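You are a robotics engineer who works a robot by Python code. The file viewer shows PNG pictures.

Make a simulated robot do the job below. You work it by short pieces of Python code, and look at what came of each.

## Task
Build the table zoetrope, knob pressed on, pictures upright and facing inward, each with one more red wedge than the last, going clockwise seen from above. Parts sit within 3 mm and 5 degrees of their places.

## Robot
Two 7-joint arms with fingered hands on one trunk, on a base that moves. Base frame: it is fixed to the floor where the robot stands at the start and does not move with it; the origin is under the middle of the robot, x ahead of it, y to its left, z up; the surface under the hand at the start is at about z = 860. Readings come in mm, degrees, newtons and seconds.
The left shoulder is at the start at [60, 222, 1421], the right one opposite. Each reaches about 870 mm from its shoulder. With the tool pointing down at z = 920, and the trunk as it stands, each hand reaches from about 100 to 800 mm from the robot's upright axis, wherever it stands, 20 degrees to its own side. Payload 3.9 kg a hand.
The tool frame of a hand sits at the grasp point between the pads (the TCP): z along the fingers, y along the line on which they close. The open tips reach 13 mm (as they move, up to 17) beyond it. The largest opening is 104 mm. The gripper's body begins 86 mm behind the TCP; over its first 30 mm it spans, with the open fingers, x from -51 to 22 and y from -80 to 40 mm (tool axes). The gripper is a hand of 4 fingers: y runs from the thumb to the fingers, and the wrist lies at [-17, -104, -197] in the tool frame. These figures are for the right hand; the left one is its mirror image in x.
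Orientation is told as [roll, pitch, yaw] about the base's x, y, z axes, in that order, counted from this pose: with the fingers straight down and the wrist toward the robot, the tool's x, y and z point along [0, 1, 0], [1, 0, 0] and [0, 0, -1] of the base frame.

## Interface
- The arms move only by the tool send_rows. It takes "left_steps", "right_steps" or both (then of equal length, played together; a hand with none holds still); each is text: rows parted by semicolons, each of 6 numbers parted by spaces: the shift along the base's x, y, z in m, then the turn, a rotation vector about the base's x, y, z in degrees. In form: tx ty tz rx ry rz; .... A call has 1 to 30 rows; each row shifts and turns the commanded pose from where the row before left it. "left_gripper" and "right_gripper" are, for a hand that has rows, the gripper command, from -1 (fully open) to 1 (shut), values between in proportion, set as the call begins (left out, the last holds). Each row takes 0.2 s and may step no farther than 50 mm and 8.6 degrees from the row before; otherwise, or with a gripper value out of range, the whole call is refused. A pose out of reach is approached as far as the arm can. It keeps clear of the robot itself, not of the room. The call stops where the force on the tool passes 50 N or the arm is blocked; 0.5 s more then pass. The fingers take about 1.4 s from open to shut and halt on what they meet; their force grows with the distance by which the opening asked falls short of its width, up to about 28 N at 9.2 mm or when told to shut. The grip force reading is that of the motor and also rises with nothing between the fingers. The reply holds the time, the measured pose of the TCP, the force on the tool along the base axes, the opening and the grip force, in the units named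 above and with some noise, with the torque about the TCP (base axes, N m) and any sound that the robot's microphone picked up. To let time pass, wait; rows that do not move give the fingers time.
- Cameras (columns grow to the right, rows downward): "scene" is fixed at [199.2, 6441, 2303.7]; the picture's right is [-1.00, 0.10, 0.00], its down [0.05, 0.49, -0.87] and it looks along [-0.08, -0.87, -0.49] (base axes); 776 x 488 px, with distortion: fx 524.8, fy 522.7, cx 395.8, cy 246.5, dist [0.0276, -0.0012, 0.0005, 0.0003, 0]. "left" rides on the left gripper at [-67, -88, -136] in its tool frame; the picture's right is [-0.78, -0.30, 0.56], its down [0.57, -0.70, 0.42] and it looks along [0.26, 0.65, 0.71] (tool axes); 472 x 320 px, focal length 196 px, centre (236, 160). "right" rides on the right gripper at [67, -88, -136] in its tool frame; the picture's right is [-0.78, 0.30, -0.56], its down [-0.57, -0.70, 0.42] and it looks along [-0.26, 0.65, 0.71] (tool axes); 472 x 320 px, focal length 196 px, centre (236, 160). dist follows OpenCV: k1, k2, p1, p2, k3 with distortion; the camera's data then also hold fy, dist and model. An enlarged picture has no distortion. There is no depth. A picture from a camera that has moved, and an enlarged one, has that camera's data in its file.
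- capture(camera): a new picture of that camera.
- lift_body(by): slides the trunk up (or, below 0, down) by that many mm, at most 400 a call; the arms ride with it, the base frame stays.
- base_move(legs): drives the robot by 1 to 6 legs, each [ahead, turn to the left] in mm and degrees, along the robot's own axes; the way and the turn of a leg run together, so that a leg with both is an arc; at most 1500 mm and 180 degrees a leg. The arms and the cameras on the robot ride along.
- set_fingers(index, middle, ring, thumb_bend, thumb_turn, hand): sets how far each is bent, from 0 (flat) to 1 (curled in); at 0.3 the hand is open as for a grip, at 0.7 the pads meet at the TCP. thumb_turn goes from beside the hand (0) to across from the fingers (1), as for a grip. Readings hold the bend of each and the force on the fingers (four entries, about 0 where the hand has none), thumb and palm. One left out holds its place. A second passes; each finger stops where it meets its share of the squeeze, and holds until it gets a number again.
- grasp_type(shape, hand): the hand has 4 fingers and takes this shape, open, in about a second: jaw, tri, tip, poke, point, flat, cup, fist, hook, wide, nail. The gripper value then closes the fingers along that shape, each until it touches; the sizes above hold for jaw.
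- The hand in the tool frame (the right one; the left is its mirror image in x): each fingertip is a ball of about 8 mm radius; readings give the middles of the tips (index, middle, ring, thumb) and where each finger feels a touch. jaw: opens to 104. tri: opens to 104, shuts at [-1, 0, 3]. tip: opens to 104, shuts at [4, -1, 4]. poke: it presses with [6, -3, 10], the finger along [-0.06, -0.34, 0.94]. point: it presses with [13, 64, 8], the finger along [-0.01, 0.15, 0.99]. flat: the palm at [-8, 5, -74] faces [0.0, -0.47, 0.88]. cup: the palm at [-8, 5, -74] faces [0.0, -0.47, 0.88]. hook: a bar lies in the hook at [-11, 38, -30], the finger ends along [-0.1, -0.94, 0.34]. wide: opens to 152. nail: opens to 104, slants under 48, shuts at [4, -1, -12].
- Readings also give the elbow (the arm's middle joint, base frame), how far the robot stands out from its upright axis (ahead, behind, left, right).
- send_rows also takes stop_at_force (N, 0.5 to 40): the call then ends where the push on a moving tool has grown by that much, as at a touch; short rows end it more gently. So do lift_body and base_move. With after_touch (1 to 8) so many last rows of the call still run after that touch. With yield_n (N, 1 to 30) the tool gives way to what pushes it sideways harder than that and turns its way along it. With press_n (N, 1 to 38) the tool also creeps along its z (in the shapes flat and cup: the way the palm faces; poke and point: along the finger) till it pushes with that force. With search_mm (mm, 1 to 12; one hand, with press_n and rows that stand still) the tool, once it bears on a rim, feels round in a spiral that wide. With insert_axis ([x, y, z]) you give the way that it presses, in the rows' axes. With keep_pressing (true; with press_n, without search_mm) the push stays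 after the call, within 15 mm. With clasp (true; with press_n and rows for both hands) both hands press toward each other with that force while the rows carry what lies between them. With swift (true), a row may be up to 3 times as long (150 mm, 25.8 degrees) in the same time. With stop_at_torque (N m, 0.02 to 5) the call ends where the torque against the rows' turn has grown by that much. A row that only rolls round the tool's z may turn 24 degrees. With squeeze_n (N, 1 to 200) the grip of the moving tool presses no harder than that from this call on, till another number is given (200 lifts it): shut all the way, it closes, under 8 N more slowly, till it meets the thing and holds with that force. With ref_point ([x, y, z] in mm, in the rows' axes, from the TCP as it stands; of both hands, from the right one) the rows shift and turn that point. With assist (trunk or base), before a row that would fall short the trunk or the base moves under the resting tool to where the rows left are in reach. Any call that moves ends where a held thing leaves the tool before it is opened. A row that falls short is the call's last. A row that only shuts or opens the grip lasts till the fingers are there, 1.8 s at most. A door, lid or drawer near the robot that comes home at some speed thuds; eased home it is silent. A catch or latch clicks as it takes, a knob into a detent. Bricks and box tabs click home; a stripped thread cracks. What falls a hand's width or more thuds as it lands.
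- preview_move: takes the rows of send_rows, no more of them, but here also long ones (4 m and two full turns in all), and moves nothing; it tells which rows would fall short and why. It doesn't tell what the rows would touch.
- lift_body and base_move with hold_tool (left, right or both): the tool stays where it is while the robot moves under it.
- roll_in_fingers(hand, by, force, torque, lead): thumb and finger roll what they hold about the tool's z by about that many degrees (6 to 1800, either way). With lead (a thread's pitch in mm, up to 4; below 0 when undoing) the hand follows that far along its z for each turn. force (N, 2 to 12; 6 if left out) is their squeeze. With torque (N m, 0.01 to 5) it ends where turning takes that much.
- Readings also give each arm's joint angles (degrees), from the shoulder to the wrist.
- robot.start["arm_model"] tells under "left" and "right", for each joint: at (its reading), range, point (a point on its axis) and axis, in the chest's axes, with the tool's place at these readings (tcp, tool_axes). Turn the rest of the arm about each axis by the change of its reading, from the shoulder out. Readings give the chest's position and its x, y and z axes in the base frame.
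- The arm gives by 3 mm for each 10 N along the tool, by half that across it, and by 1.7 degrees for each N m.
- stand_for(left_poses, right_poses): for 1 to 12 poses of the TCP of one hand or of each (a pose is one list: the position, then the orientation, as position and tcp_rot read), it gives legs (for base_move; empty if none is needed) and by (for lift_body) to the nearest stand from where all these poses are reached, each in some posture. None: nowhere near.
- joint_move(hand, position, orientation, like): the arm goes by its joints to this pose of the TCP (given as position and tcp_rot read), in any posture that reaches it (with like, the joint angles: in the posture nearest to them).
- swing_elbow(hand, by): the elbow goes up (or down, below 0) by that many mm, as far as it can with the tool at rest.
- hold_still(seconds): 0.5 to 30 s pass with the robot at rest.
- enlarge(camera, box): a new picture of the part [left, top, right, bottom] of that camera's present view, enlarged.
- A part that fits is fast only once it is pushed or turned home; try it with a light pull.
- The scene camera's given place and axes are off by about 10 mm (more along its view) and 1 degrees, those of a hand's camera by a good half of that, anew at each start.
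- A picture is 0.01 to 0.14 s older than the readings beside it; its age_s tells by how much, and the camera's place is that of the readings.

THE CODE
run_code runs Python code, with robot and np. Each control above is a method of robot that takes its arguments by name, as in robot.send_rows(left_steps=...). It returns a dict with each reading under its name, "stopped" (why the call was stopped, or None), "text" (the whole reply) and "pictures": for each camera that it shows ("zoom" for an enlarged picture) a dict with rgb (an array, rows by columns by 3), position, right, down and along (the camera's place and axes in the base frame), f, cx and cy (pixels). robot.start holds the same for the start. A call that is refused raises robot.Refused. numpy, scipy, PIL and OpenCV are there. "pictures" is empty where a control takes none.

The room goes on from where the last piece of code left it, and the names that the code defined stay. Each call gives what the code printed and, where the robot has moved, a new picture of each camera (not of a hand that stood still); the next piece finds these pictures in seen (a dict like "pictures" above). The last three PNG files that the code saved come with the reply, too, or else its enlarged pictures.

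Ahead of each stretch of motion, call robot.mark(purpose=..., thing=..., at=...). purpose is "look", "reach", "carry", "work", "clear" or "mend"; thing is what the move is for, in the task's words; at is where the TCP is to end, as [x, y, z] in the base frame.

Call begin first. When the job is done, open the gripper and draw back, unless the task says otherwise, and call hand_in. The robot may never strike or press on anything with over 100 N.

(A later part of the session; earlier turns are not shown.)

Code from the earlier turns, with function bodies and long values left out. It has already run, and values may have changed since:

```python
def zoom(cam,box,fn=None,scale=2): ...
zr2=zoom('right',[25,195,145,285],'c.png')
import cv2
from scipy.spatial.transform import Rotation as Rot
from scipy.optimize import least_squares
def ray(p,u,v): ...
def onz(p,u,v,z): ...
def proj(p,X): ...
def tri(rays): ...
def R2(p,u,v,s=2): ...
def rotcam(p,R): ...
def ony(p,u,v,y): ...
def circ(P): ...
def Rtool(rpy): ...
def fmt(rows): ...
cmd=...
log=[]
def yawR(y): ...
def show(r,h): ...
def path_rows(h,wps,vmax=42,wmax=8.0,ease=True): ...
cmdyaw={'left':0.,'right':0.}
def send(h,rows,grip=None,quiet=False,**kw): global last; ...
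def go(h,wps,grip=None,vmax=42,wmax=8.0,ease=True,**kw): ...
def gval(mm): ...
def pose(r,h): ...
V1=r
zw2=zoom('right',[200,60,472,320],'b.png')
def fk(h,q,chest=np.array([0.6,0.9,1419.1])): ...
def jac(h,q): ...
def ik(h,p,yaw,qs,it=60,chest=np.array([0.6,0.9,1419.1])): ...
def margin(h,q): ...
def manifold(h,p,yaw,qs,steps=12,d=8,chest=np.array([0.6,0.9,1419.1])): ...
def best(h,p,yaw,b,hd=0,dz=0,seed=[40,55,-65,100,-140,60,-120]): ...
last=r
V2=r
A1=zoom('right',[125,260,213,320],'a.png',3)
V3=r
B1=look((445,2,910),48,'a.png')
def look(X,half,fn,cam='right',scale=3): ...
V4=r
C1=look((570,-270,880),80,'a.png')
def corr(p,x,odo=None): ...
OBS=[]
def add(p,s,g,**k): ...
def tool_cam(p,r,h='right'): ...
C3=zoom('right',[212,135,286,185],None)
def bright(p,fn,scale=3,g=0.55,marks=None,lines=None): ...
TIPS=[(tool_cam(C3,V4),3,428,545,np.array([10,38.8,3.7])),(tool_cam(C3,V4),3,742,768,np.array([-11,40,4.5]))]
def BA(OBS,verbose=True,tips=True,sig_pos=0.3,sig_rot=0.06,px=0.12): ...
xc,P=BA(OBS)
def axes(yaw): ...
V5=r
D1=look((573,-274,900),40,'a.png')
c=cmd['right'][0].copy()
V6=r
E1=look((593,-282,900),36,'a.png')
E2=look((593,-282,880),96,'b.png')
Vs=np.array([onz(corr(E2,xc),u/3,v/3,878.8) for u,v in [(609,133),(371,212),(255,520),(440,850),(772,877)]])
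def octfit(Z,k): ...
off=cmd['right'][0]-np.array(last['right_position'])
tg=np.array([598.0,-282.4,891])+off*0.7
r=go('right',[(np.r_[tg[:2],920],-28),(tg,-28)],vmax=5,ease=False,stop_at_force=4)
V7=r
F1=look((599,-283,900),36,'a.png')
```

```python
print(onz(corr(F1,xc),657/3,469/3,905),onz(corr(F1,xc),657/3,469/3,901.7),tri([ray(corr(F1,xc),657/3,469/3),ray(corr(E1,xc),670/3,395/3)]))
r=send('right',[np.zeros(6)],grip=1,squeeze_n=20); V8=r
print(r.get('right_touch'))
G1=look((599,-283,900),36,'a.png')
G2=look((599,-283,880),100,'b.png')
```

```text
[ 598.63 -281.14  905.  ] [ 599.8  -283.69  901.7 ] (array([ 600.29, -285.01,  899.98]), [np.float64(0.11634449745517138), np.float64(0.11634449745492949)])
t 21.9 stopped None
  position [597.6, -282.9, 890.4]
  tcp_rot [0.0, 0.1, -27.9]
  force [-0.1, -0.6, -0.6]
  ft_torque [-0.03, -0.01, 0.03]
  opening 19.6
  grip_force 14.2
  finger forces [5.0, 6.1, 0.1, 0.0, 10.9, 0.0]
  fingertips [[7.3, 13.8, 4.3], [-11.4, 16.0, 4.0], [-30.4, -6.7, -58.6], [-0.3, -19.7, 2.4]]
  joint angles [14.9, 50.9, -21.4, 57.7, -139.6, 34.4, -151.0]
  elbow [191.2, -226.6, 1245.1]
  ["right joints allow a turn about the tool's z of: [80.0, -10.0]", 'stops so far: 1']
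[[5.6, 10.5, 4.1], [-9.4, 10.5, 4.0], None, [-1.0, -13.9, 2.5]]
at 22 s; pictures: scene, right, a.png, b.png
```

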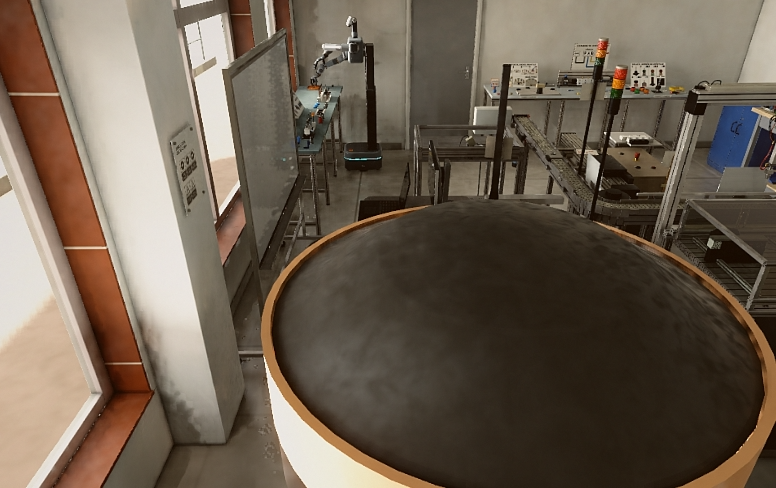

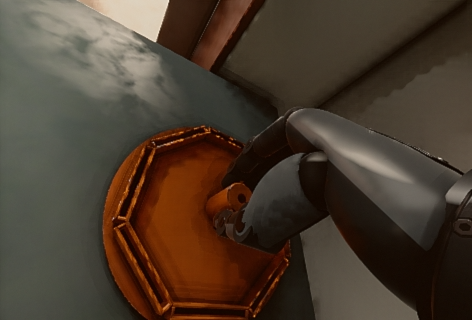

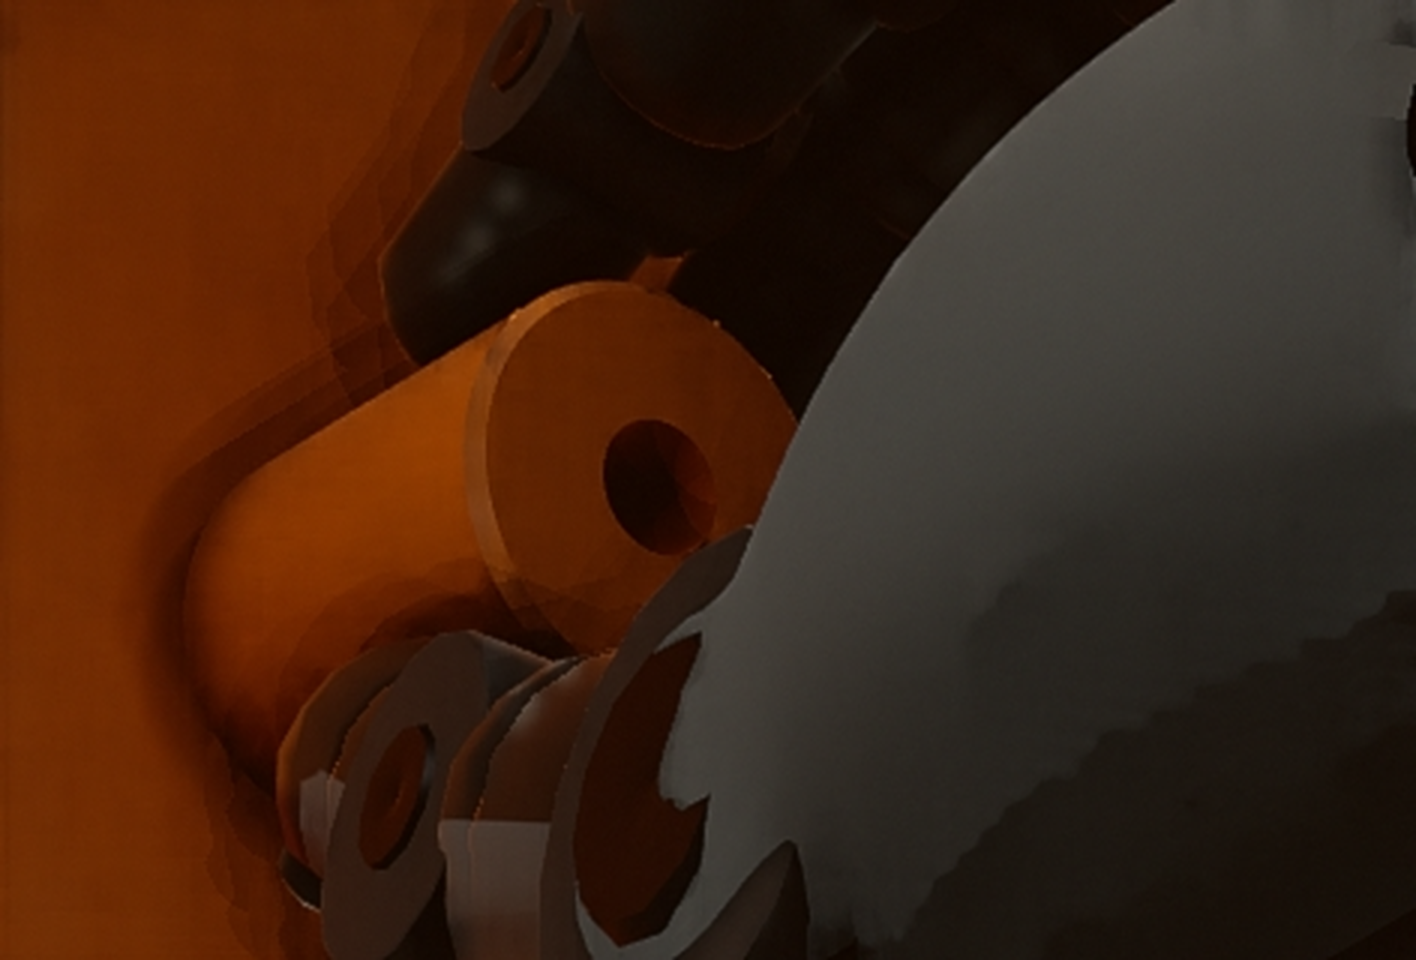

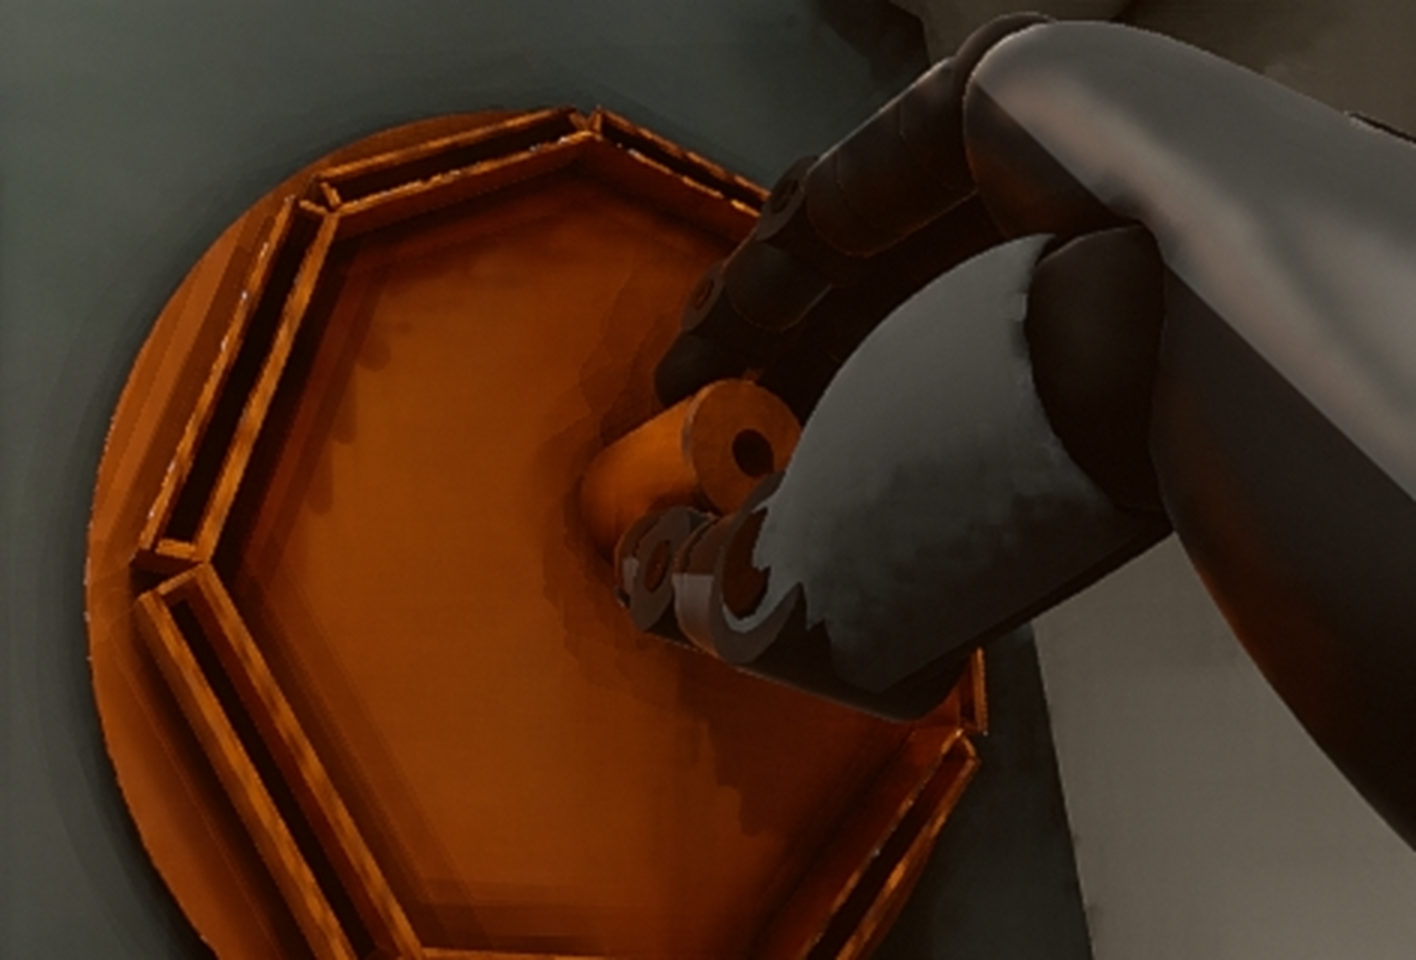

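```python
robot.mark(purpose='carry',thing='drum',at=[450,0,947])
c=cmd['right'][0].copy()
r=go('right',[(c+[0,0,25],-28),((565,-235,985),-26),((510,-150,1018),-22),((480,-100,1020),-21)],vmax=32); V9=r
H1=look((450,0,930),40,'a.png')
H2=zoom('right',[100,118,300,320],'b.png',3)
H3=zoom('right',[190,165,290,233],'c.png',3)
print(cmd['right'][0],r['chest position'],r.get('right_touch'))
```

```text
t 24.4 stopped None
  position [476.1, -102.2, 1020.5]
  tcp_rot [-0.1, -0.1, -20.9]
  force [-0.6, 0.2, -1.9]
  ft_torque [-0.01, 0.01, 0.0]
  opening 18.1
  grip_force 19.5
  finger forces [7.6, 10.1, 0.0, 0.0, 17.2, 0.0]
  fingertips [[7.3, 13.8, 4.3], [-11.4, 16.0, 4.0], [-30.2, -5.7, -63.8], [0.6, -19.1, 2.2]]
  joint angles [-7.7, 65.9, -13.9, 121.0, -153.2, 63.6, -120.1]
  elbow [96.6, -271.4, 1293.5]
  ["right joints allow a turn about the tool's z of: [350.0, -40.0]", 'stops so far: 1']
[ 480. -100. 1020.] [38.9, 212.9, 1419.4] [[5.2, 9.3, 3.8], [-8.4, 10.2, 3.4], None, [-1.1, -14.4, 1.7]]
at 24 s; pictures: scene, right, a.png, b.png, c.png
```

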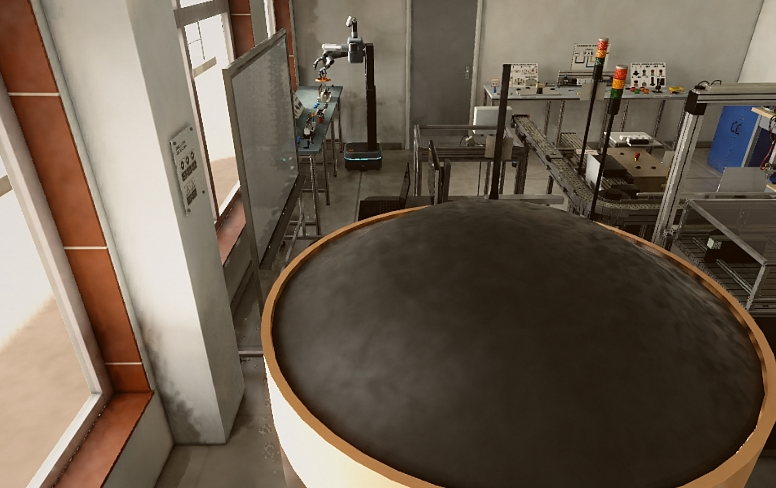

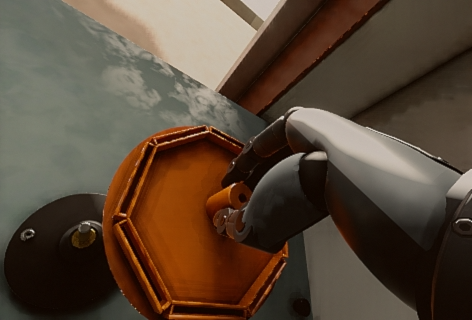

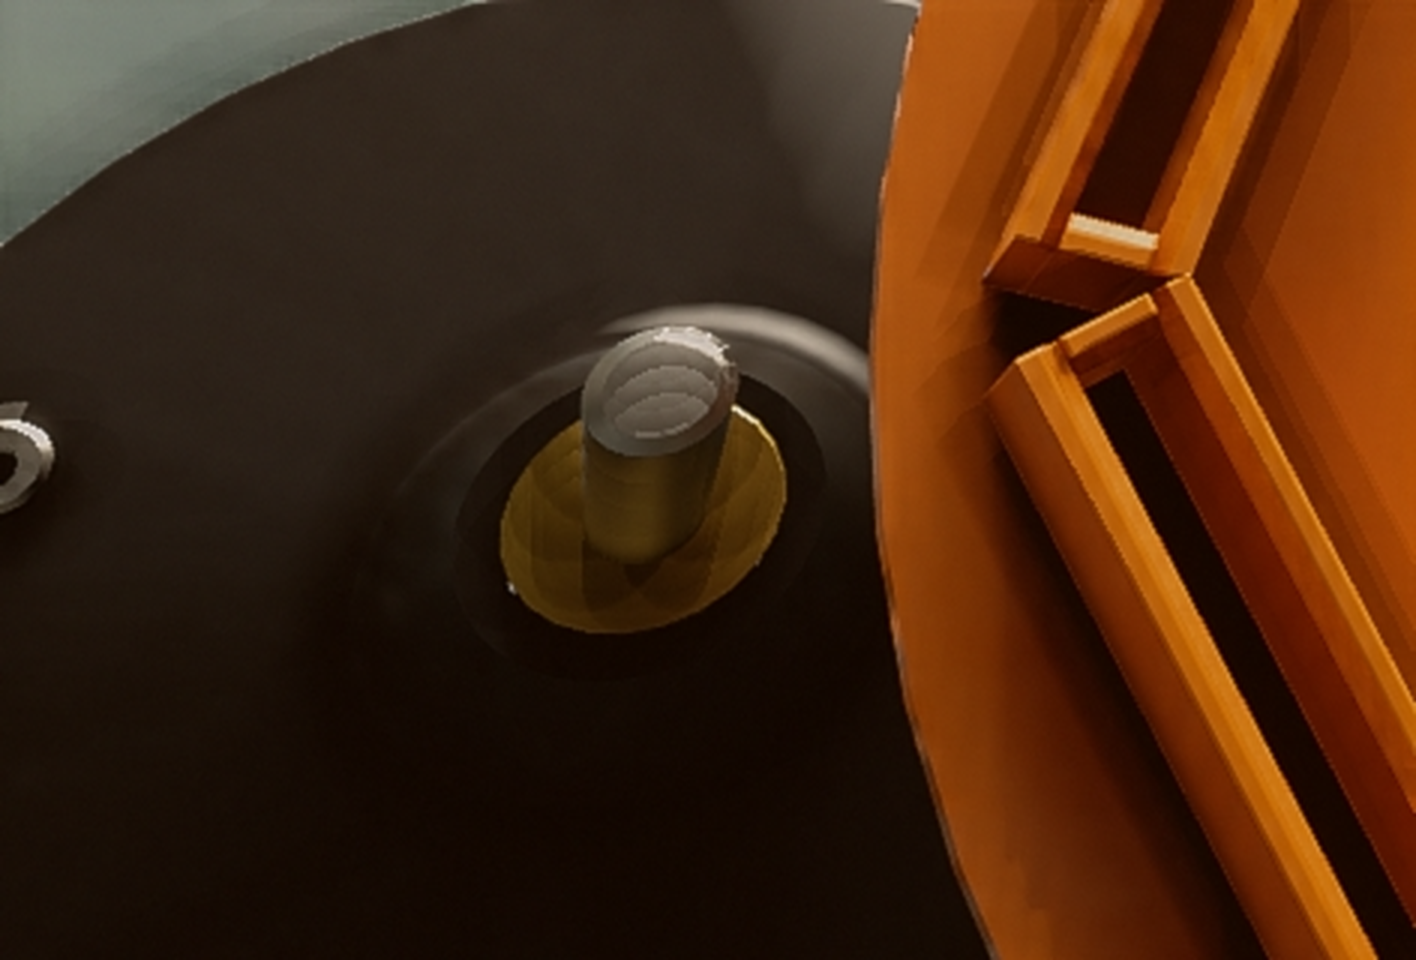

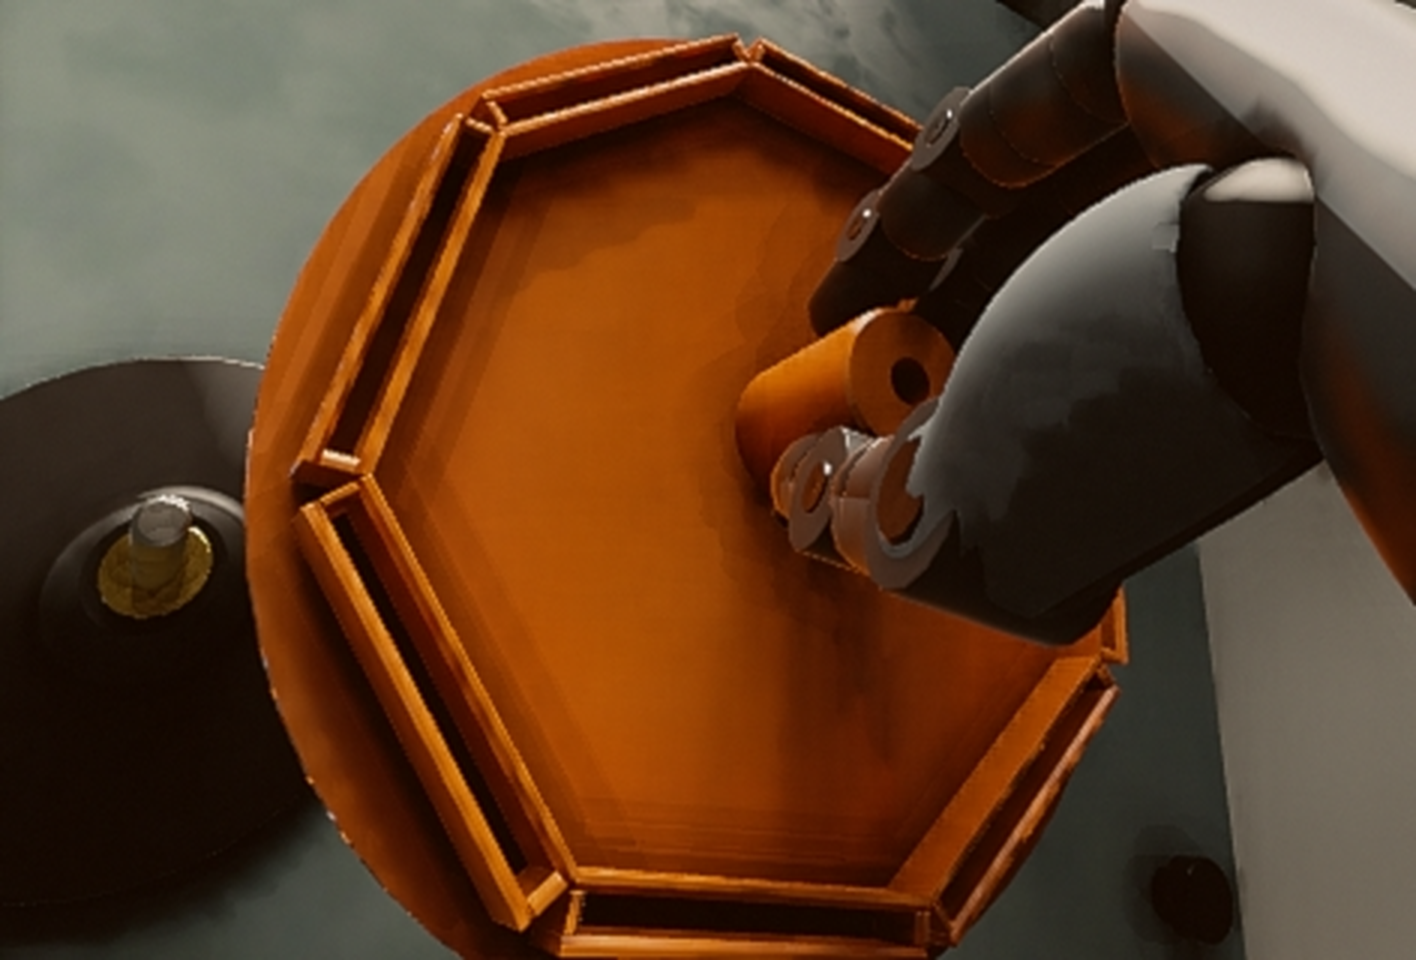

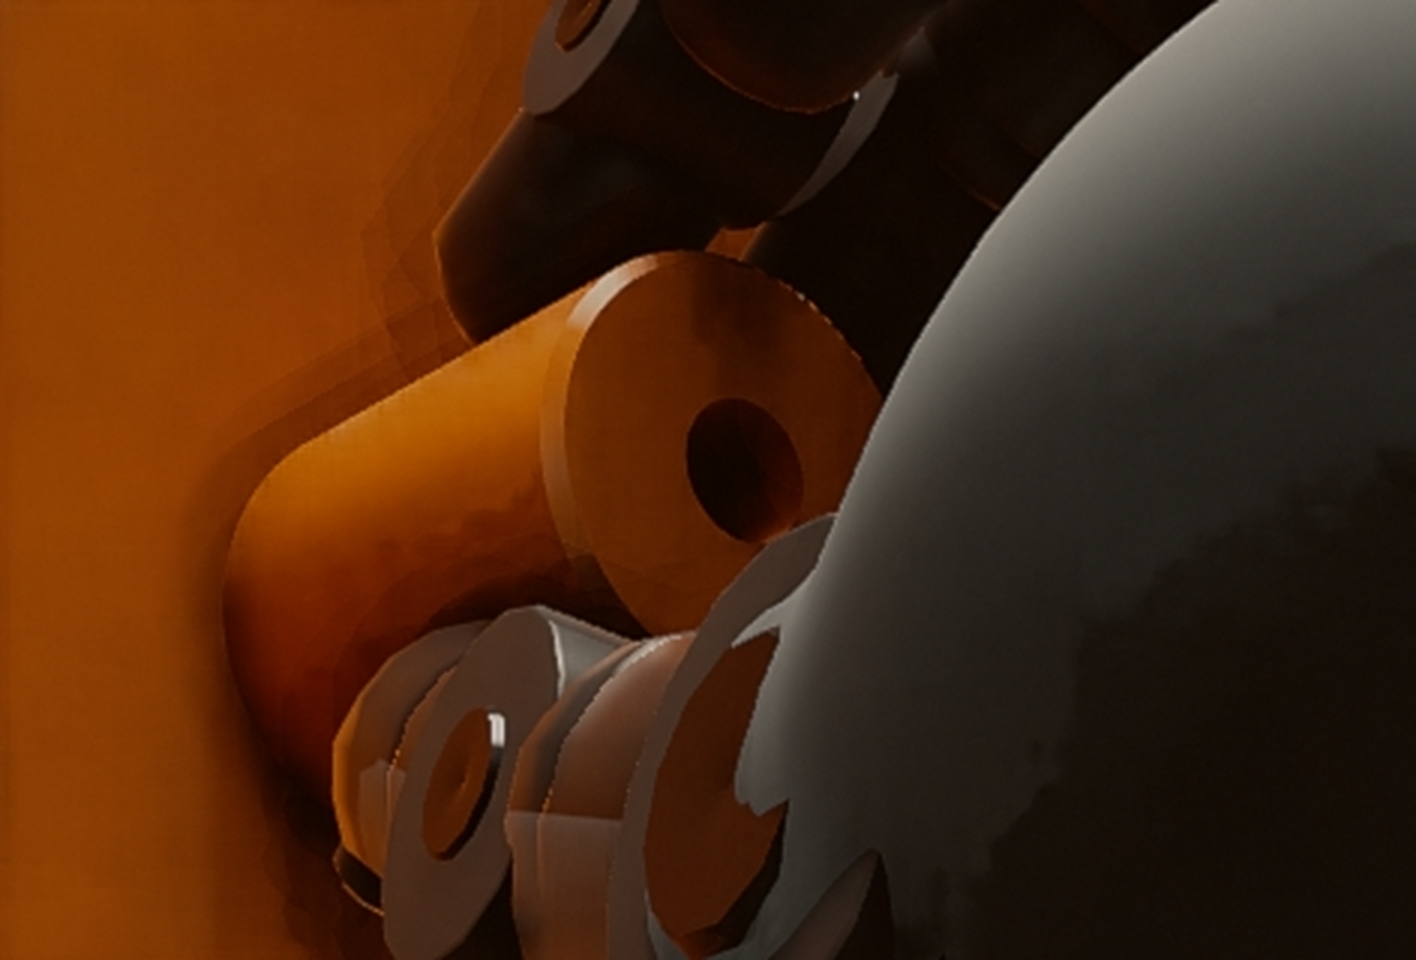

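```python
H4=zoom('right',[272,280,331,320],None); bright(H4,'a.png')
H5=zoom('right',[0,212,59,252],'b.png',3)
zsx3=zoom('scene',[305,72,335,91],'c.png')
for p in (H1,H2,H3,H4,H5): print(p['position'],p['along'].round(4),tool_cam(p,V9)['position'])
```

```text
[ 417.9   -5.5 1156.2] [ 0.51 -0.48 -0.71] [  69.34  -88.63 -135.98]
[ 417.9   -5.5 1156.2] [ 0.51 -0.48 -0.71] [  69.34  -88.63 -135.98]
[ 417.9   -5.5 1156.2] [ 0.51 -0.48 -0.71] [  69.34  -88.63 -135.98]
[ 417.9   -5.5 1156.2] [ 0.51 -0.48 -0.71] [  69.34  -88.63 -135.98]
[ 417.9   -5.5 1156.2] [ 0.51 -0.48 -0.71] [  69.34  -88.63 -135.98]
at 24 s; pictures: a.png, b.png, c.png
```

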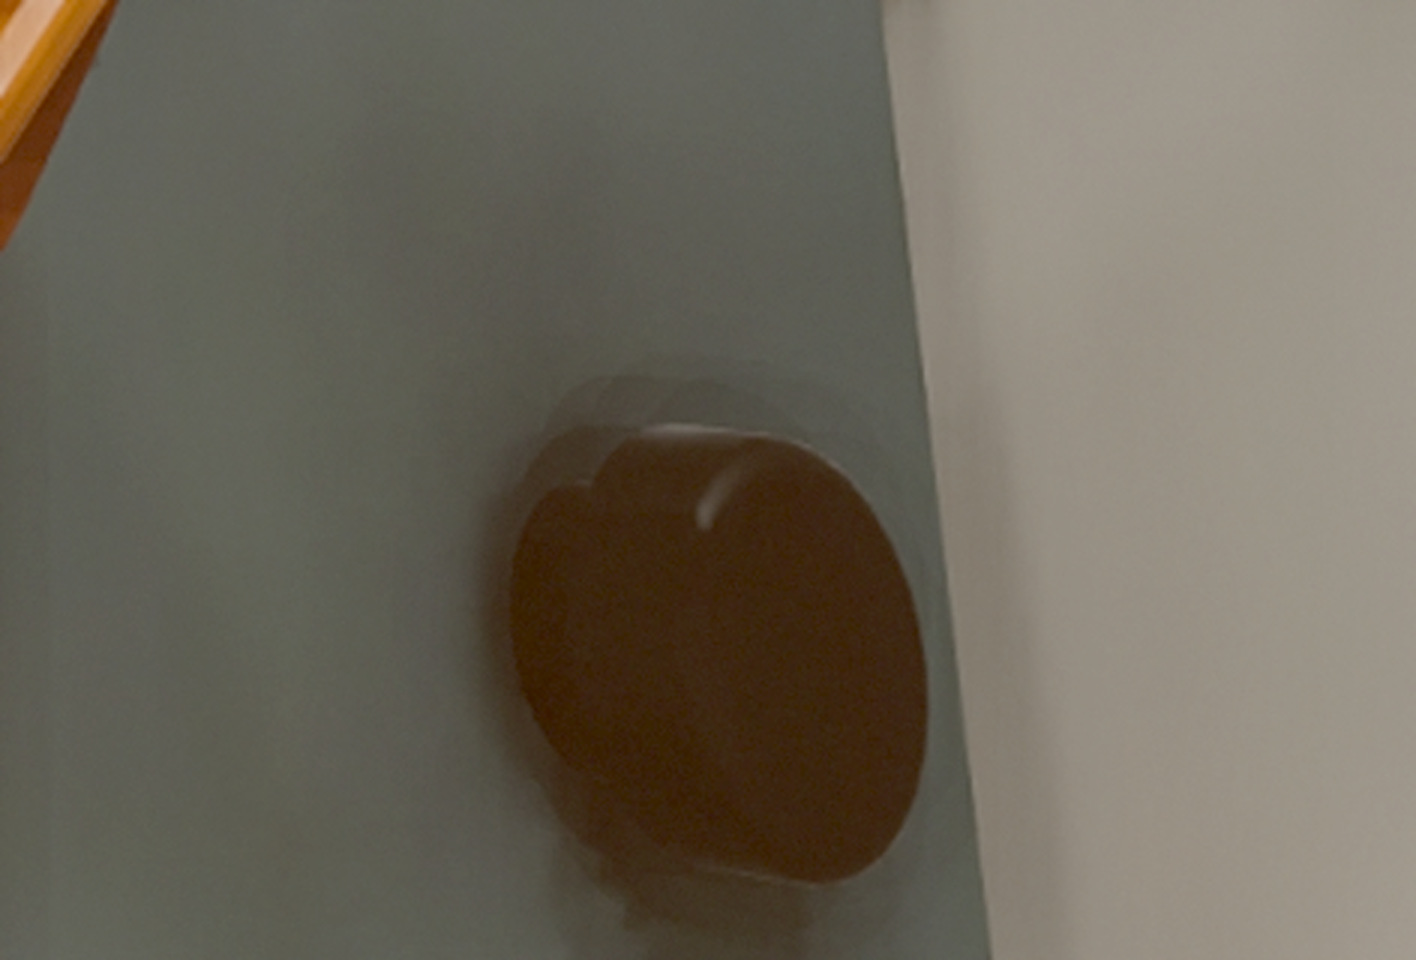

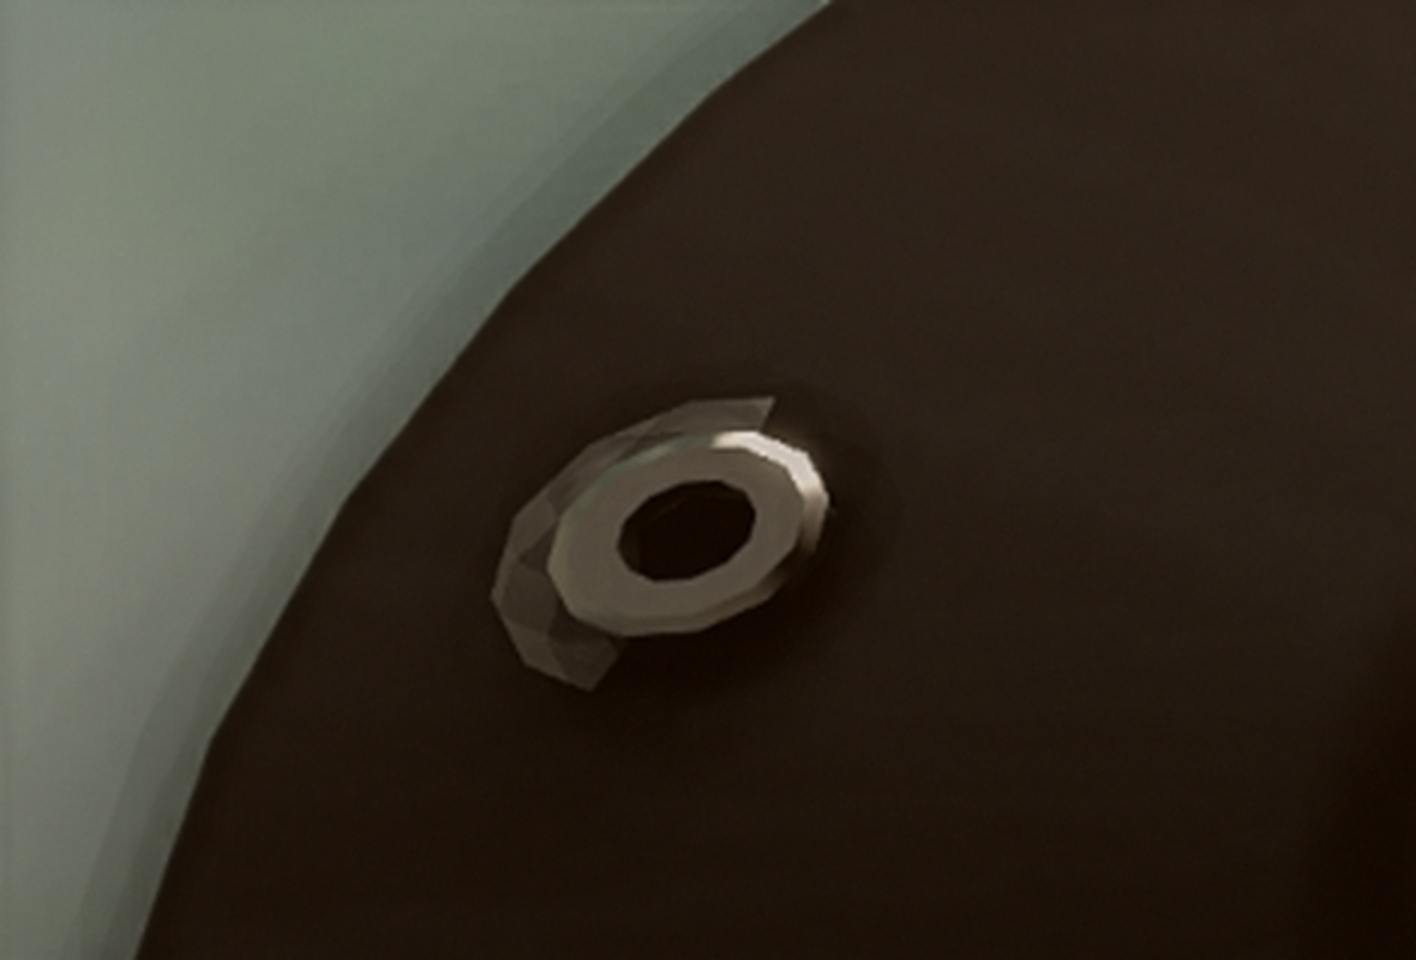

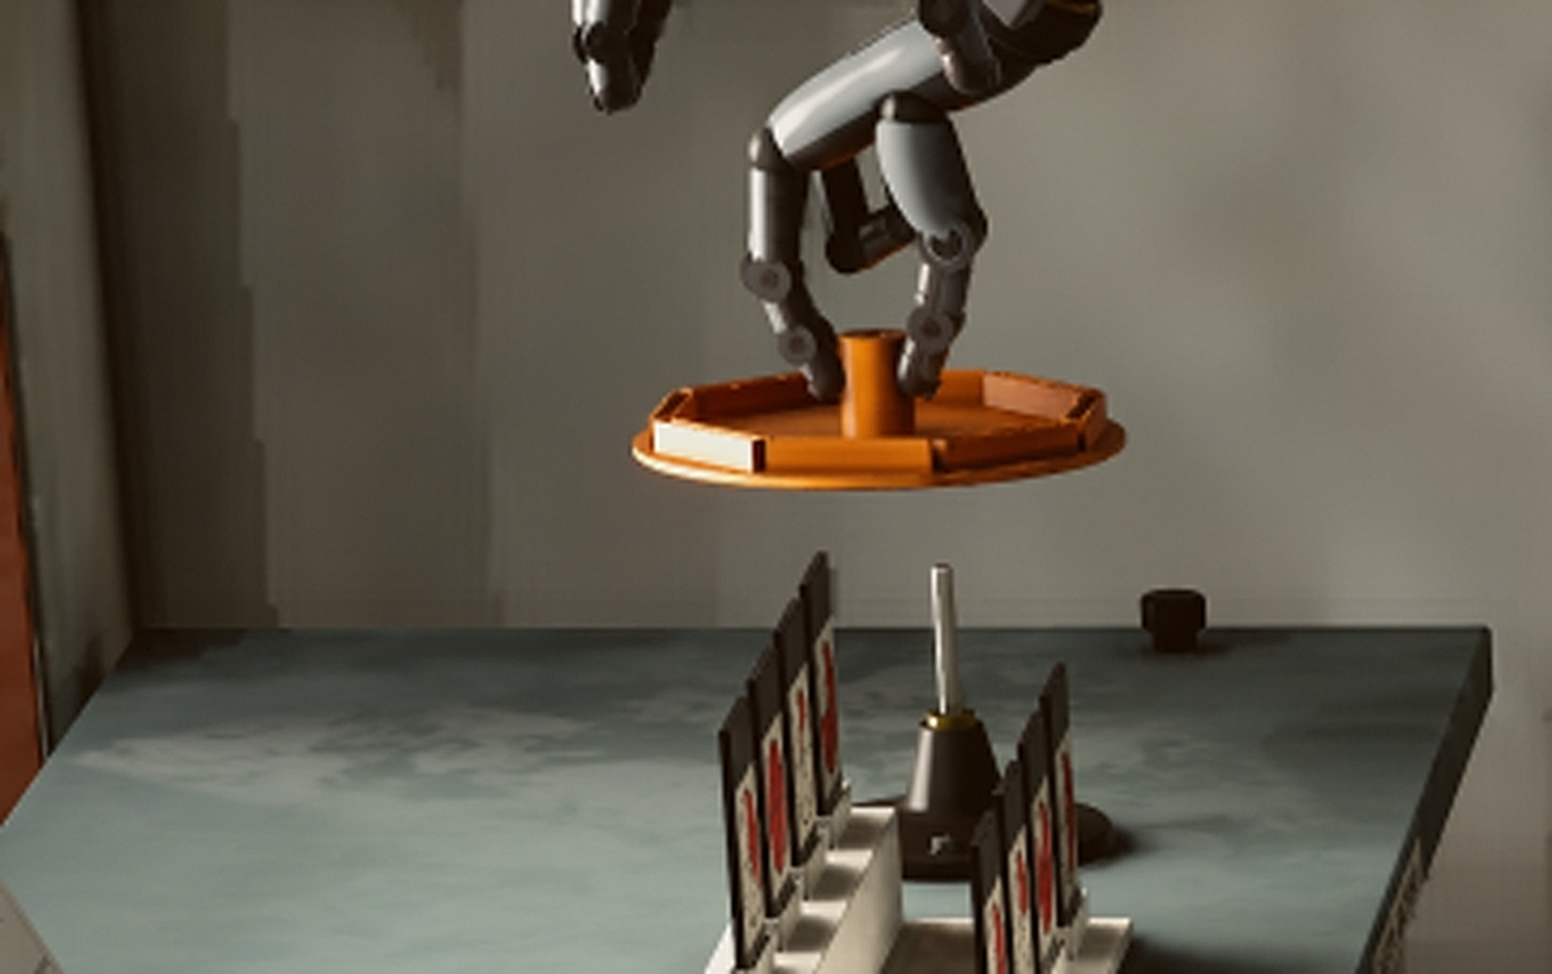

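```python
for p,r in((F1,V7),(G1,V8),(E1,V6),(B1,V3),(A1,V2),(D1,V5)):
    t=tool_cam(p,r);print(t['position'],t['along'].round(3),t['right'].round(3))
add(H1,3,4,sp=(662,385),wa=(643.5,509));add(H5,3,4,s1=(686,531))
TIPS0=TIPS
TIPS=[(tool_cam(G1,V8),3,660,487,np.array([-1.7,-0.7,-12.5]))]+TIPS0[:0]
xc,P=BA(OBS)
def octmodel(k,R=80.5): return np.array([[R*np.cos(i*np.pi/4),R*np.sin(i*np.pi/4),0] for i in k])
def pnp(obs,X0,fixtilt=False):
    """obs: list of (pic corrected,u,v,modelpoint). returns pose 6 (xyz, rotvec deg)"""
    def res(v):
        R=Rot.from_rotvec(np.radians([v[3],v[4],0])).as_matrix()@yawR(v[5]).as_matrix()
        e=[(proj(p,R@m+v[:3])[0]-[u,w])*196/p['f'] for p,u,w,m in obs]
        return np.r_[np.ravel(e),v[3:5]*(10 if fixtilt else 0.001)]
    s=least_squares(res,X0);return s.x,s.fun
h2=corr(H2,xc);h3=corr(H3,xc)
ob=[(h2,u/3,v/3,m) for (u,v),m in zip([(748,64),(501,133),(367,475),(573,877),(935,898),(1101,660)],octmodel(range(6)))]+[(h3,745/3,471/3,np.array([0,0,26.1]))]
for ft in(False,True):
    v,e=pnp(ob,[478,-100,1008,0,0,18],ft);print(v,e.round(2))
```

```text
[  68.82  -85.91 -137.  ] [-0.27  0.65  0.71] [-0.78  0.29 -0.56]
[  68.82  -85.9  -137.05] [-0.27  0.65  0.71] [-0.78  0.3  -0.56]
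[  67.82  -88.2  -137.65] [-0.27  0.65  0.71] [-0.78  0.29 -0.56]
[  67.07  -88.84 -136.89] [-0.27  0.65  0.71] [-0.78  0.3  -0.56]
[  66.63  -88.5  -135.11] [-0.26  0.65  0.71] [-0.78  0.3  -0.56]
[  68.77  -89.19 -135.66] [-0.27  0.65  0.71] [-0.78  0.29 -0.56]
cost 50.3 rot deg [-0.02  0.5   0.05] +- [0.12 0.13 0.15] trans [ 4.34  1.06 -1.28] +- [0.97 1.11 3.69] odo [-1.05  2.54] 0.04859557802810475
hub [ 571.27 -275.95  904.81] +- [1.42 2.52 3.29]
r1 [505.19 132.87 911.55] +- [2.22 1.97 3.84]
r2 [466.94 136.04 911.6 ] +- [2.15 1.88 3.84]
s1 [452.89  44.02 879.91] +- [1.88 1.98 3.79]
s2 [445.   -46.92 879.9 ] +- [1.66 2.12 3.79]
sp [448.93  -1.44 969.44] +- [1.75 2.04 3.71]
v0 [ 650.1  -261.05  878.77] +- [1.62 2.71 3.3 ]
v1 [ 616.49 -209.35  878.77] +- [1.6  2.54 3.3 ]
v2 [ 556.7  -197.22  878.92] +- [1.5  2.36 3.3 ]
v3 [ 505.45 -230.08  878.85] +- [1.37 2.28 3.29]
v4 [ 492.5  -290.72  878.83] +- [1.28 2.35 3.29]
v5 [ 525.95 -342.37  879.08] +- [1.3  2.52 3.3 ]
v6 [ 586.14 -354.84  878.92] +- [1.38 2.7  3.3 ]
v7 [ 638.   -321.23  879.08] +- [1.5  2.78 3.3 ]
wa [448.86  -1.35 915.99] +- [1.76 2.04 3.83]
v octagon centre (571.42-275.86j) R 80.31 angle 10.62 z 878.9
big res [('v2', 1, array([-0.  ,  0.36])), ('v4', 2, array([0.44, 0.04])), ('v3', 3, array([0.35, 0.22])), ('v4', 3, array([-0.3 , -0.05])), ('v7', 3, array([-0.01,  0.37]))]
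G rot [[0.01, 0.01, 0.0], [0.01, -0.02, -0.1], [0.01, 0.0, 0.02], [-0.03, -0.02, 0.07], [0.0, 0.03, -0.0]] G pos [[-0.04, 0.03, 0.04], [0.0, 0.12, -0.18], [0.12, -0.26, 0.19], [-0.04, 0.07, -0.02], [-0.04, 0.04, -0.03]]
[ 472.91 -101.23 1006.62    1.82    0.4    16.21] [ 0.69  0.32  0.05  0.17 -0.49 -0.04  0.75  0.02 -0.7   0.72  0.02 -0.77 -0.24 -0.52  0.    0.  ]
[ 473.06 -101.51 1006.66    0.03   -0.01   16.04] [ 1.06  0.38 -0.06  1.02 -0.71  0.27  0.02 -0.71 -0.49  0.6   1.61 -0.86 -0.73 -0.63  0.28 -0.06]
at 24 s; pictures: none, as the robot has not moved
```

```python
def Rcam(p):
    Rc=np.stack([p['right'],p['down'],p['along']],1);U,_,Vt=np.linalg.svd(Rc);return U@Vt
pairs=[('start',zr2,robot.start),('V1',zw2,V1),('V2',A1,V2),('V3',B1,V3),('V4',C1,V4),('V5',D1,V5),('V6',E1,V6),('V7',F1,V7),('V8',G1,V8),('V9',H1,V9)]
Rm=Rot.from_matrix([Rcam(tool_cam(p,r)) for n,p,r in pairs]).mean()
for n,p,r in pairs:
    t=tool_cam(p,r);d=(Rot.from_matrix(Rcam(t))*Rm.inv()).as_rotvec(degrees=True)
    q=np.array(r['right_joint angles']);Rch=np.array(r['chest axes']).T
    pf,Rf,_,_=fk('right',q,np.zeros(3));pf=Rch@pf+r['chest position']
    print(n,t['position'],'drot',d,'base diff',p['position']-(pose(r,'right')[0]+pose(r,'right')[1]@[67,-88,-136]),'fk-read',pf-r['right_position'])
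print(Rm.as_matrix().T.round(4).tolist())
for i in range(3):
    p=robot.capture(camera='right')['pictures']['right'];print(p['position'],p['along'].tolist())
```

```text
start [  67.3  -86.2 -135.6] drot [-0.01 -0.06 -0.1 ] base diff [ 1.8  0.3 -0.4] fk-read [1.69 0.93 1.23]
V1 [  69.09  -87.13 -137.2 ] drot [ 0.04 -0.04  0.09] base diff [0.89 2.08 1.2 ] fk-read [-0.2   1.02  0.83]
V2 [  66.63  -88.5  -135.11] drot [-0.08  0.07 -0.12] base diff [-0.52 -0.35 -0.89] fk-read [-0.22 -0.35 -0.41]
V3 [  67.07  -88.84 -136.89] drot [ 0.13 -0.05 -0.02] base diff [-0.82  0.21  0.89] fk-read [-1.72 -0.57  0.65]
V4 [  66.99  -89.11 -136.46] drot [-0.11 -0.    0.  ] base diff [-0.99  0.51  0.47] fk-read [ 0.09 -1.07  0.2 ]
V5 [  68.77  -89.19 -135.66] drot [-0.04  0.08  0.09] base diff [-0.22  2.12 -0.36] fk-read [-1.29  1.11  1.14]
V6 [  67.82  -88.2  -137.65] drot [-0.01 -0.07  0.04] base diff [0.21 0.82 1.65] fk-read [-0.36 -0.68  0.18]
V7 [  68.82  -85.91 -137.  ] drot [0.01 0.08 0.08] base diff [2.7  0.63 0.99] fk-read [ 1.92 -2.39  1.31]
V8 [  68.82  -85.9  -137.05] drot [0.06 0.04 0.06] base diff [2.71 0.62 1.05] fk-read [ 1.94 -2.72  1.21]
V9 [  69.34  -88.63 -135.98] drot [ 0.01 -0.06 -0.12] base diff [ 0.25  2.41 -0.03] fk-read [ 0.98 -1.06 -0.97]
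[[-0.7763, 0.296, -0.5566], [-0.5721, -0.7015, 0.4249], [-0.2647, 0.6483, 0.7139]]
[ 417.9   -5.5 1156.2] [0.5125, -0.4797, -0.7122]
[ 417.9   -5.5 1156.2] [0.5125, -0.4797, -0.7122]
[ 417.9   -5.5 1156.2] [0.5125, -0.4797, -0.7122]
at 24 s; pictures: none, as the robot has not moved
```

```python
RM=Rm.as_matrix();CM=np.array([67,-88,-136.])
def fromread(p,r):
    t,R=pose(r,'right');q=dict(p);q['position']=t+R@CM;q['right'],q['down'],q['along']=(R@RM).T;return q
reads={0:robot.start,1:V2,2:V3,3:V4,4:V9}
OB2=[(fromread(o[0],reads[o[5]]),)+o[1:] for o in OBS]
import io,contextlib
def quiet(f,*a,**k):
    b=io.StringIO()
    with contextlib.redirect_stdout(b): out=f(*a,**k)
    L=b.getvalue().split('\n');return out,L
for nm,O in(('cam',OBS),('read',OB2)):
    for sp_ in(0.05,0.3,1.5):
        out,L=quiet(BA,O,tips=False,sig_pos=sp_);print(nm,sp_,L[0][:110]);
        if sp_>1: print('    ',L[-2])
```

```text
cam 0.05 cost 51.7 rot deg [-0.01  0.47  0.02] +- [0.13 0.12 0.16] trans [ 3.03  2.8  -0.18] +- [3.59 2.87 3.94] odo [-
cam 0.3 cost 50.1 rot deg [0.02 0.46 0.01] +- [0.15 0.14 0.2 ] trans [ 2.25  2.46 -0.15] +- [3.86 3.11 4.1 ] odo [-0.7
cam 1.5 cost 47.5 rot deg [ 0.11  0.4  -0.05] +- [0.22 0.19 0.29] trans [ 0.42  1.21 -0.4 ] +- [4.44 4.22 4.57] odo [-
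     G rot [[0.01, 0.0, 0.0], [0.05, -0.01, -0.06], [-0.03, -0.01, 0.0], [-0.02, -0.01, 0.07], [0.0, 0.04, -0.01]] G pos [[-0.27, 0.13, 0.26], [0.39, 0.09, -0.71], [0.31, -0.61, 0.53], [-0.42, 0.08, -0.28], [0.04, 0.41, 0.15]]
read 0.05 cost 59.1 rot deg [ 0.31  0.21 -0.34] +- [0.13 0.12 0.17] trans [-1.18  4.33 -4.7 ] +- [3.64 3.08 4.35] odo [2
read 0.3 cost 56.6 rot deg [ 0.27  0.28 -0.27] +- [0.15 0.14 0.2 ] trans [-0.88  2.92 -3.07] +- [3.84 3.22 4.31] odo [2
read 1.5 cost 52.8 rot deg [ 0.19  0.36 -0.16] +- [0.23 0.19 0.29] trans [-0.07  1.12 -0.75] +- [4.45 4.22 4.6 ] odo [1
     G rot [[0.01, 0.01, 0.0], [0.11, -0.04, -0.08], [-0.1, -0.01, 0.0], [-0.02, -0.0, 0.09], [0.0, 0.05, -0.01]] G pos [[-0.18, 0.08, 0.27], [0.0, 0.04, -0.21], [0.98, -0.05, -0.09], [0.28, -0.15, -0.35], [-1.12, 0.18, 0.31]]
at 24 s; pictures: none, as the robot has not moved
```

```python
def remap(src,dst):
    """view of src picture in the pixel grid of dst (same camera frame)"""
    s=src['f']/dst['f'];M=np.array([[s,0,src['cx']-s*dst['cx']+0.5*s-0.5],[0,s,src['cy']-s*dst['cy']+0.5*s-0.5]])
    return cv2.warpAffine(src['rgb'],M,(472,320),flags=cv2.INTER_CUBIC|cv2.WARP_INVERSE_MAP)
a=remap(G2,H2)[...,0].astype(np.float32);b=H2['rgb'][...,0].astype(np.float32)
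ga=cv2.GaussianBlur(a,(0,0),0.8)-cv2.GaussianBlur(a,(0,0),3);gb=cv2.GaussianBlur(b,(0,0),0.8)-cv2.GaussianBlur(b,(0,0),3)
ob2=[]
for (pp,u,v,m) in ob[:6]+[(h2,911/3,379/3,np.array([0,0,26.1]))]:
    iu,iv=int(u),int(v);w=12
    if iv+w+5>320: print('skip',u,v);continue
    T=gb[iv-w:iv+w,iu-w:iu+w];S=ga[iv-w-5:iv+w+5,iu-w-5:iu+w+5]
    T=cv2.resize(T,None,fx=4,fy=4,interpolation=cv2.INTER_CUBIC);S=cv2.resize(S,None,fx=4,fy=4,interpolation=cv2.INTER_CUBIC)
    m_=cv2.matchTemplate(S,T,cv2.TM_CCOEFF_NORMED);_,mx,_,loc=cv2.minMaxLoc(m_);d=np.array(loc)/4-5
    print(round(u),round(v),'shift on table',d,round(mx,2));ob2.append(((h2,u,v,m),(h2,u+d[0],v+d[1],m)))
va,_=pnp([o[0] for o in ob2],[478,-100,1008,0,0,18]);vb,_=pnp([o[1] for o in ob2],[478,-100,1008,0,0,18]);print(va,vb,va-vb)
```

```text
249 21 shift on table [-2.    1.25] 0.83
167 44 shift on table [-3.  4.] 0.94
122 158 shift on table [-1.  5.] 0.92
191 292 shift on table [0.   1.25] 0.38
312 299 shift on table [ 5.   -1.75] 0.3
367 220 shift on table [ 4. -1.] 0.7
304 126 shift on table [-0.75  0.25] 0.84
[ 472.95 -101.17 1006.72    1.84    0.53   16.2 ] [ 472.83 -101.35 1006.77   -0.72    0.67   16.99] [ 0.12  0.18 -0.05  2.57 -0.14 -0.79]
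at 24 s; pictures: none, as the robot has not moved
```

```python
def tool_cam(p,r=None):
    q=dict(p);q['position']=CM.copy();q['right'],q['down'],q['along']=RM.T;return q
def tcp_of(p):
    R=Rcam(p)@RM.T;return p['position']-R@CM,R
TIPS=[(tool_cam(G1),3,660,487,np.array([-1.7,-0.7,-13.]))]+[(tool_cam(C3),)+t[1:] for t in TIPS0]
(xc,P),L=quiet(BA,OBS);print(L[0]);print(P['sp'],P['wa'],P['hub'],[l for l in L if l.startswith(('big','v oct'))])
h2=corr(H2,xc)
va,_=pnp([(h2,)+o[0][1:] for o in ob2],[478,-100,1008,0,0,18]);print(va)
tcp,Rt=tcp_of(H2);print('tcp',tcp)
tilt={'right':np.zeros(2),'left':np.zeros(2)}
def RR(yaw,tl): return Rot.from_rotvec([tl[0],tl[1],0],degrees=True)*yawR(yaw)
def path_rows(h,wps,vmax=42,wmax=8.0,ease=True):
    S0=np.r_[cmd[h][0],cmdyaw[h],tilt[h]]
    W=[S0]
    for w in wps: W.append(np.r_[np.array(w[0],float),w[1],(w[2] if len(w)>2 else W[-1][4:6])])
    W=np.array(W);s=[0]
    for i in range(1,len(W)): s.append(s[-1]+max(np.linalg.norm(W[i,:3]-W[i-1,:3])/vmax,np.linalg.norm(W[i,3:]-W[i-1,3:])/wmax,1e-6))
    S=s[-1]
    if ease:
        n=int(np.ceil(S+1.25));w=np.ones(n)
        if n>=4: w[0]=0.5;w[-1]=0.25
        if n>=4 and S/w.sum()>1: n+=1;w=np.ones(n);w[0]=0.5;w[-2]=0.7;w[-1]=0.25
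    else:
        n=max(1,int(np.ceil(S)));w=np.ones(n)
    u=np.r_[0,np.cumsum(w)]/w.sum()*S
    Q=np.stack([np.interp(u,s,W[:,k]) for k in range(6)],1)
    return states_rows(Q),Q
def states_rows(Q):
    return [np.r_[(Q[i+1,:3]-Q[i,:3])/1000,(RR(Q[i+1,3],Q[i+1,4:])*RR(Q[i,3],Q[i,4:]).inv()).as_rotvec(degrees=True)] for i in range(len(Q)-1)]
def resync(h,r):
    cmd[h][0]=np.array(r[h+'_position'],float)
    e=r[h+'_tcp_rot'];R=Rot.from_euler('xyz',e,degrees=True)
    cmdyaw[h]=e[2]+360*np.round((cmdyaw[h]-e[2])/360);tilt[h]=(R*yawR(e[2]).inv()).as_rotvec(degrees=True)[:2]
def play(h,Q,grip=None,quiet=False,**kw):
    global last
    a={h+'_steps':fmt(states_rows(Q))}
    if grip is not None: a[h+'_gripper']=float(grip)
    r=robot.send_rows(**a,**kw);last=r;log.append(r)
    cmd[h][0]=Q[-1,:3].copy();cmdyaw[h]=Q[-1,3];tilt[h]=Q[-1,4:].copy()
    if r['stopped'] or 'press_n' in kw or 'yield_n' in kw: resync(h,r)
    if not quiet: show(r,h)
    return r
def go(h,wps,grip=None,vmax=42,wmax=8.0,ease=True,**kw):
    rows,Q=path_rows(h,wps,vmax,wmax,ease)
    return play(h,Q,grip,**kw)
def stay(h,n=1,grip=None,**kw):
    return play(h,np.tile(np.r_[cmd[h][0],cmdyaw[h],tilt[h]],(n+1,1)),grip,**kw)
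tl=np.array([2.4,0.0])
B=va[:3]+Rot.from_rotvec([tl[0],tl[1],0],degrees=True).apply([0,0,-18.5])
dB=Rot.from_rotvec([-tl[0],-tl[1],0],degrees=True).apply(B-tcp)
tcp_goal=P['sp']+[0,0,7]-dB
print('B',B,'goal',tcp_goal,'cmd-tcp',cmd['right'][0]-tcp)
```

```text
cost 51.7 rot deg [ 0.01  0.5  -0.  ] +- [0.1  0.12 0.14] trans [ 3.84 -1.01 -1.05] +- [0.71 0.73 3.24] odo [-0.78  2.07] 0.0535534774457449
[450.72  -0.51 969.58] [450.65  -0.43 916.1 ] [ 573.56 -275.53  904.82] ['v octagon centre (573.71-275.44j) R 80.49 angle 10.68 z 878.87', "big res [('v2', 1, array([0.  , 0.36])), ('v4', 2, array([0.45, 0.04])), ('v3', 3, array([0.34, 0.22])), ('v4', 3, array([-0.31, -0.05])), ('v7', 3, array([-0.02,  0.38])), ('tip', -1, array([ 0.64, -0.96])), ('tip', -1, array([0.1 , 0.63])), ('tip', -1, array([-0.82, -0.16]))]"]
[ 474.93 -100.3  1007.21    1.81    0.53   16.25]
tcp [ 476.46  -99.78 1020.51]
B [474.93 -99.52 988.73] goal [ 452.25    0.56 1008.35] cmd-tcp [ 3.54 -0.22 -0.51]
at 24 s; pictures: none, as the robot has not moved
```

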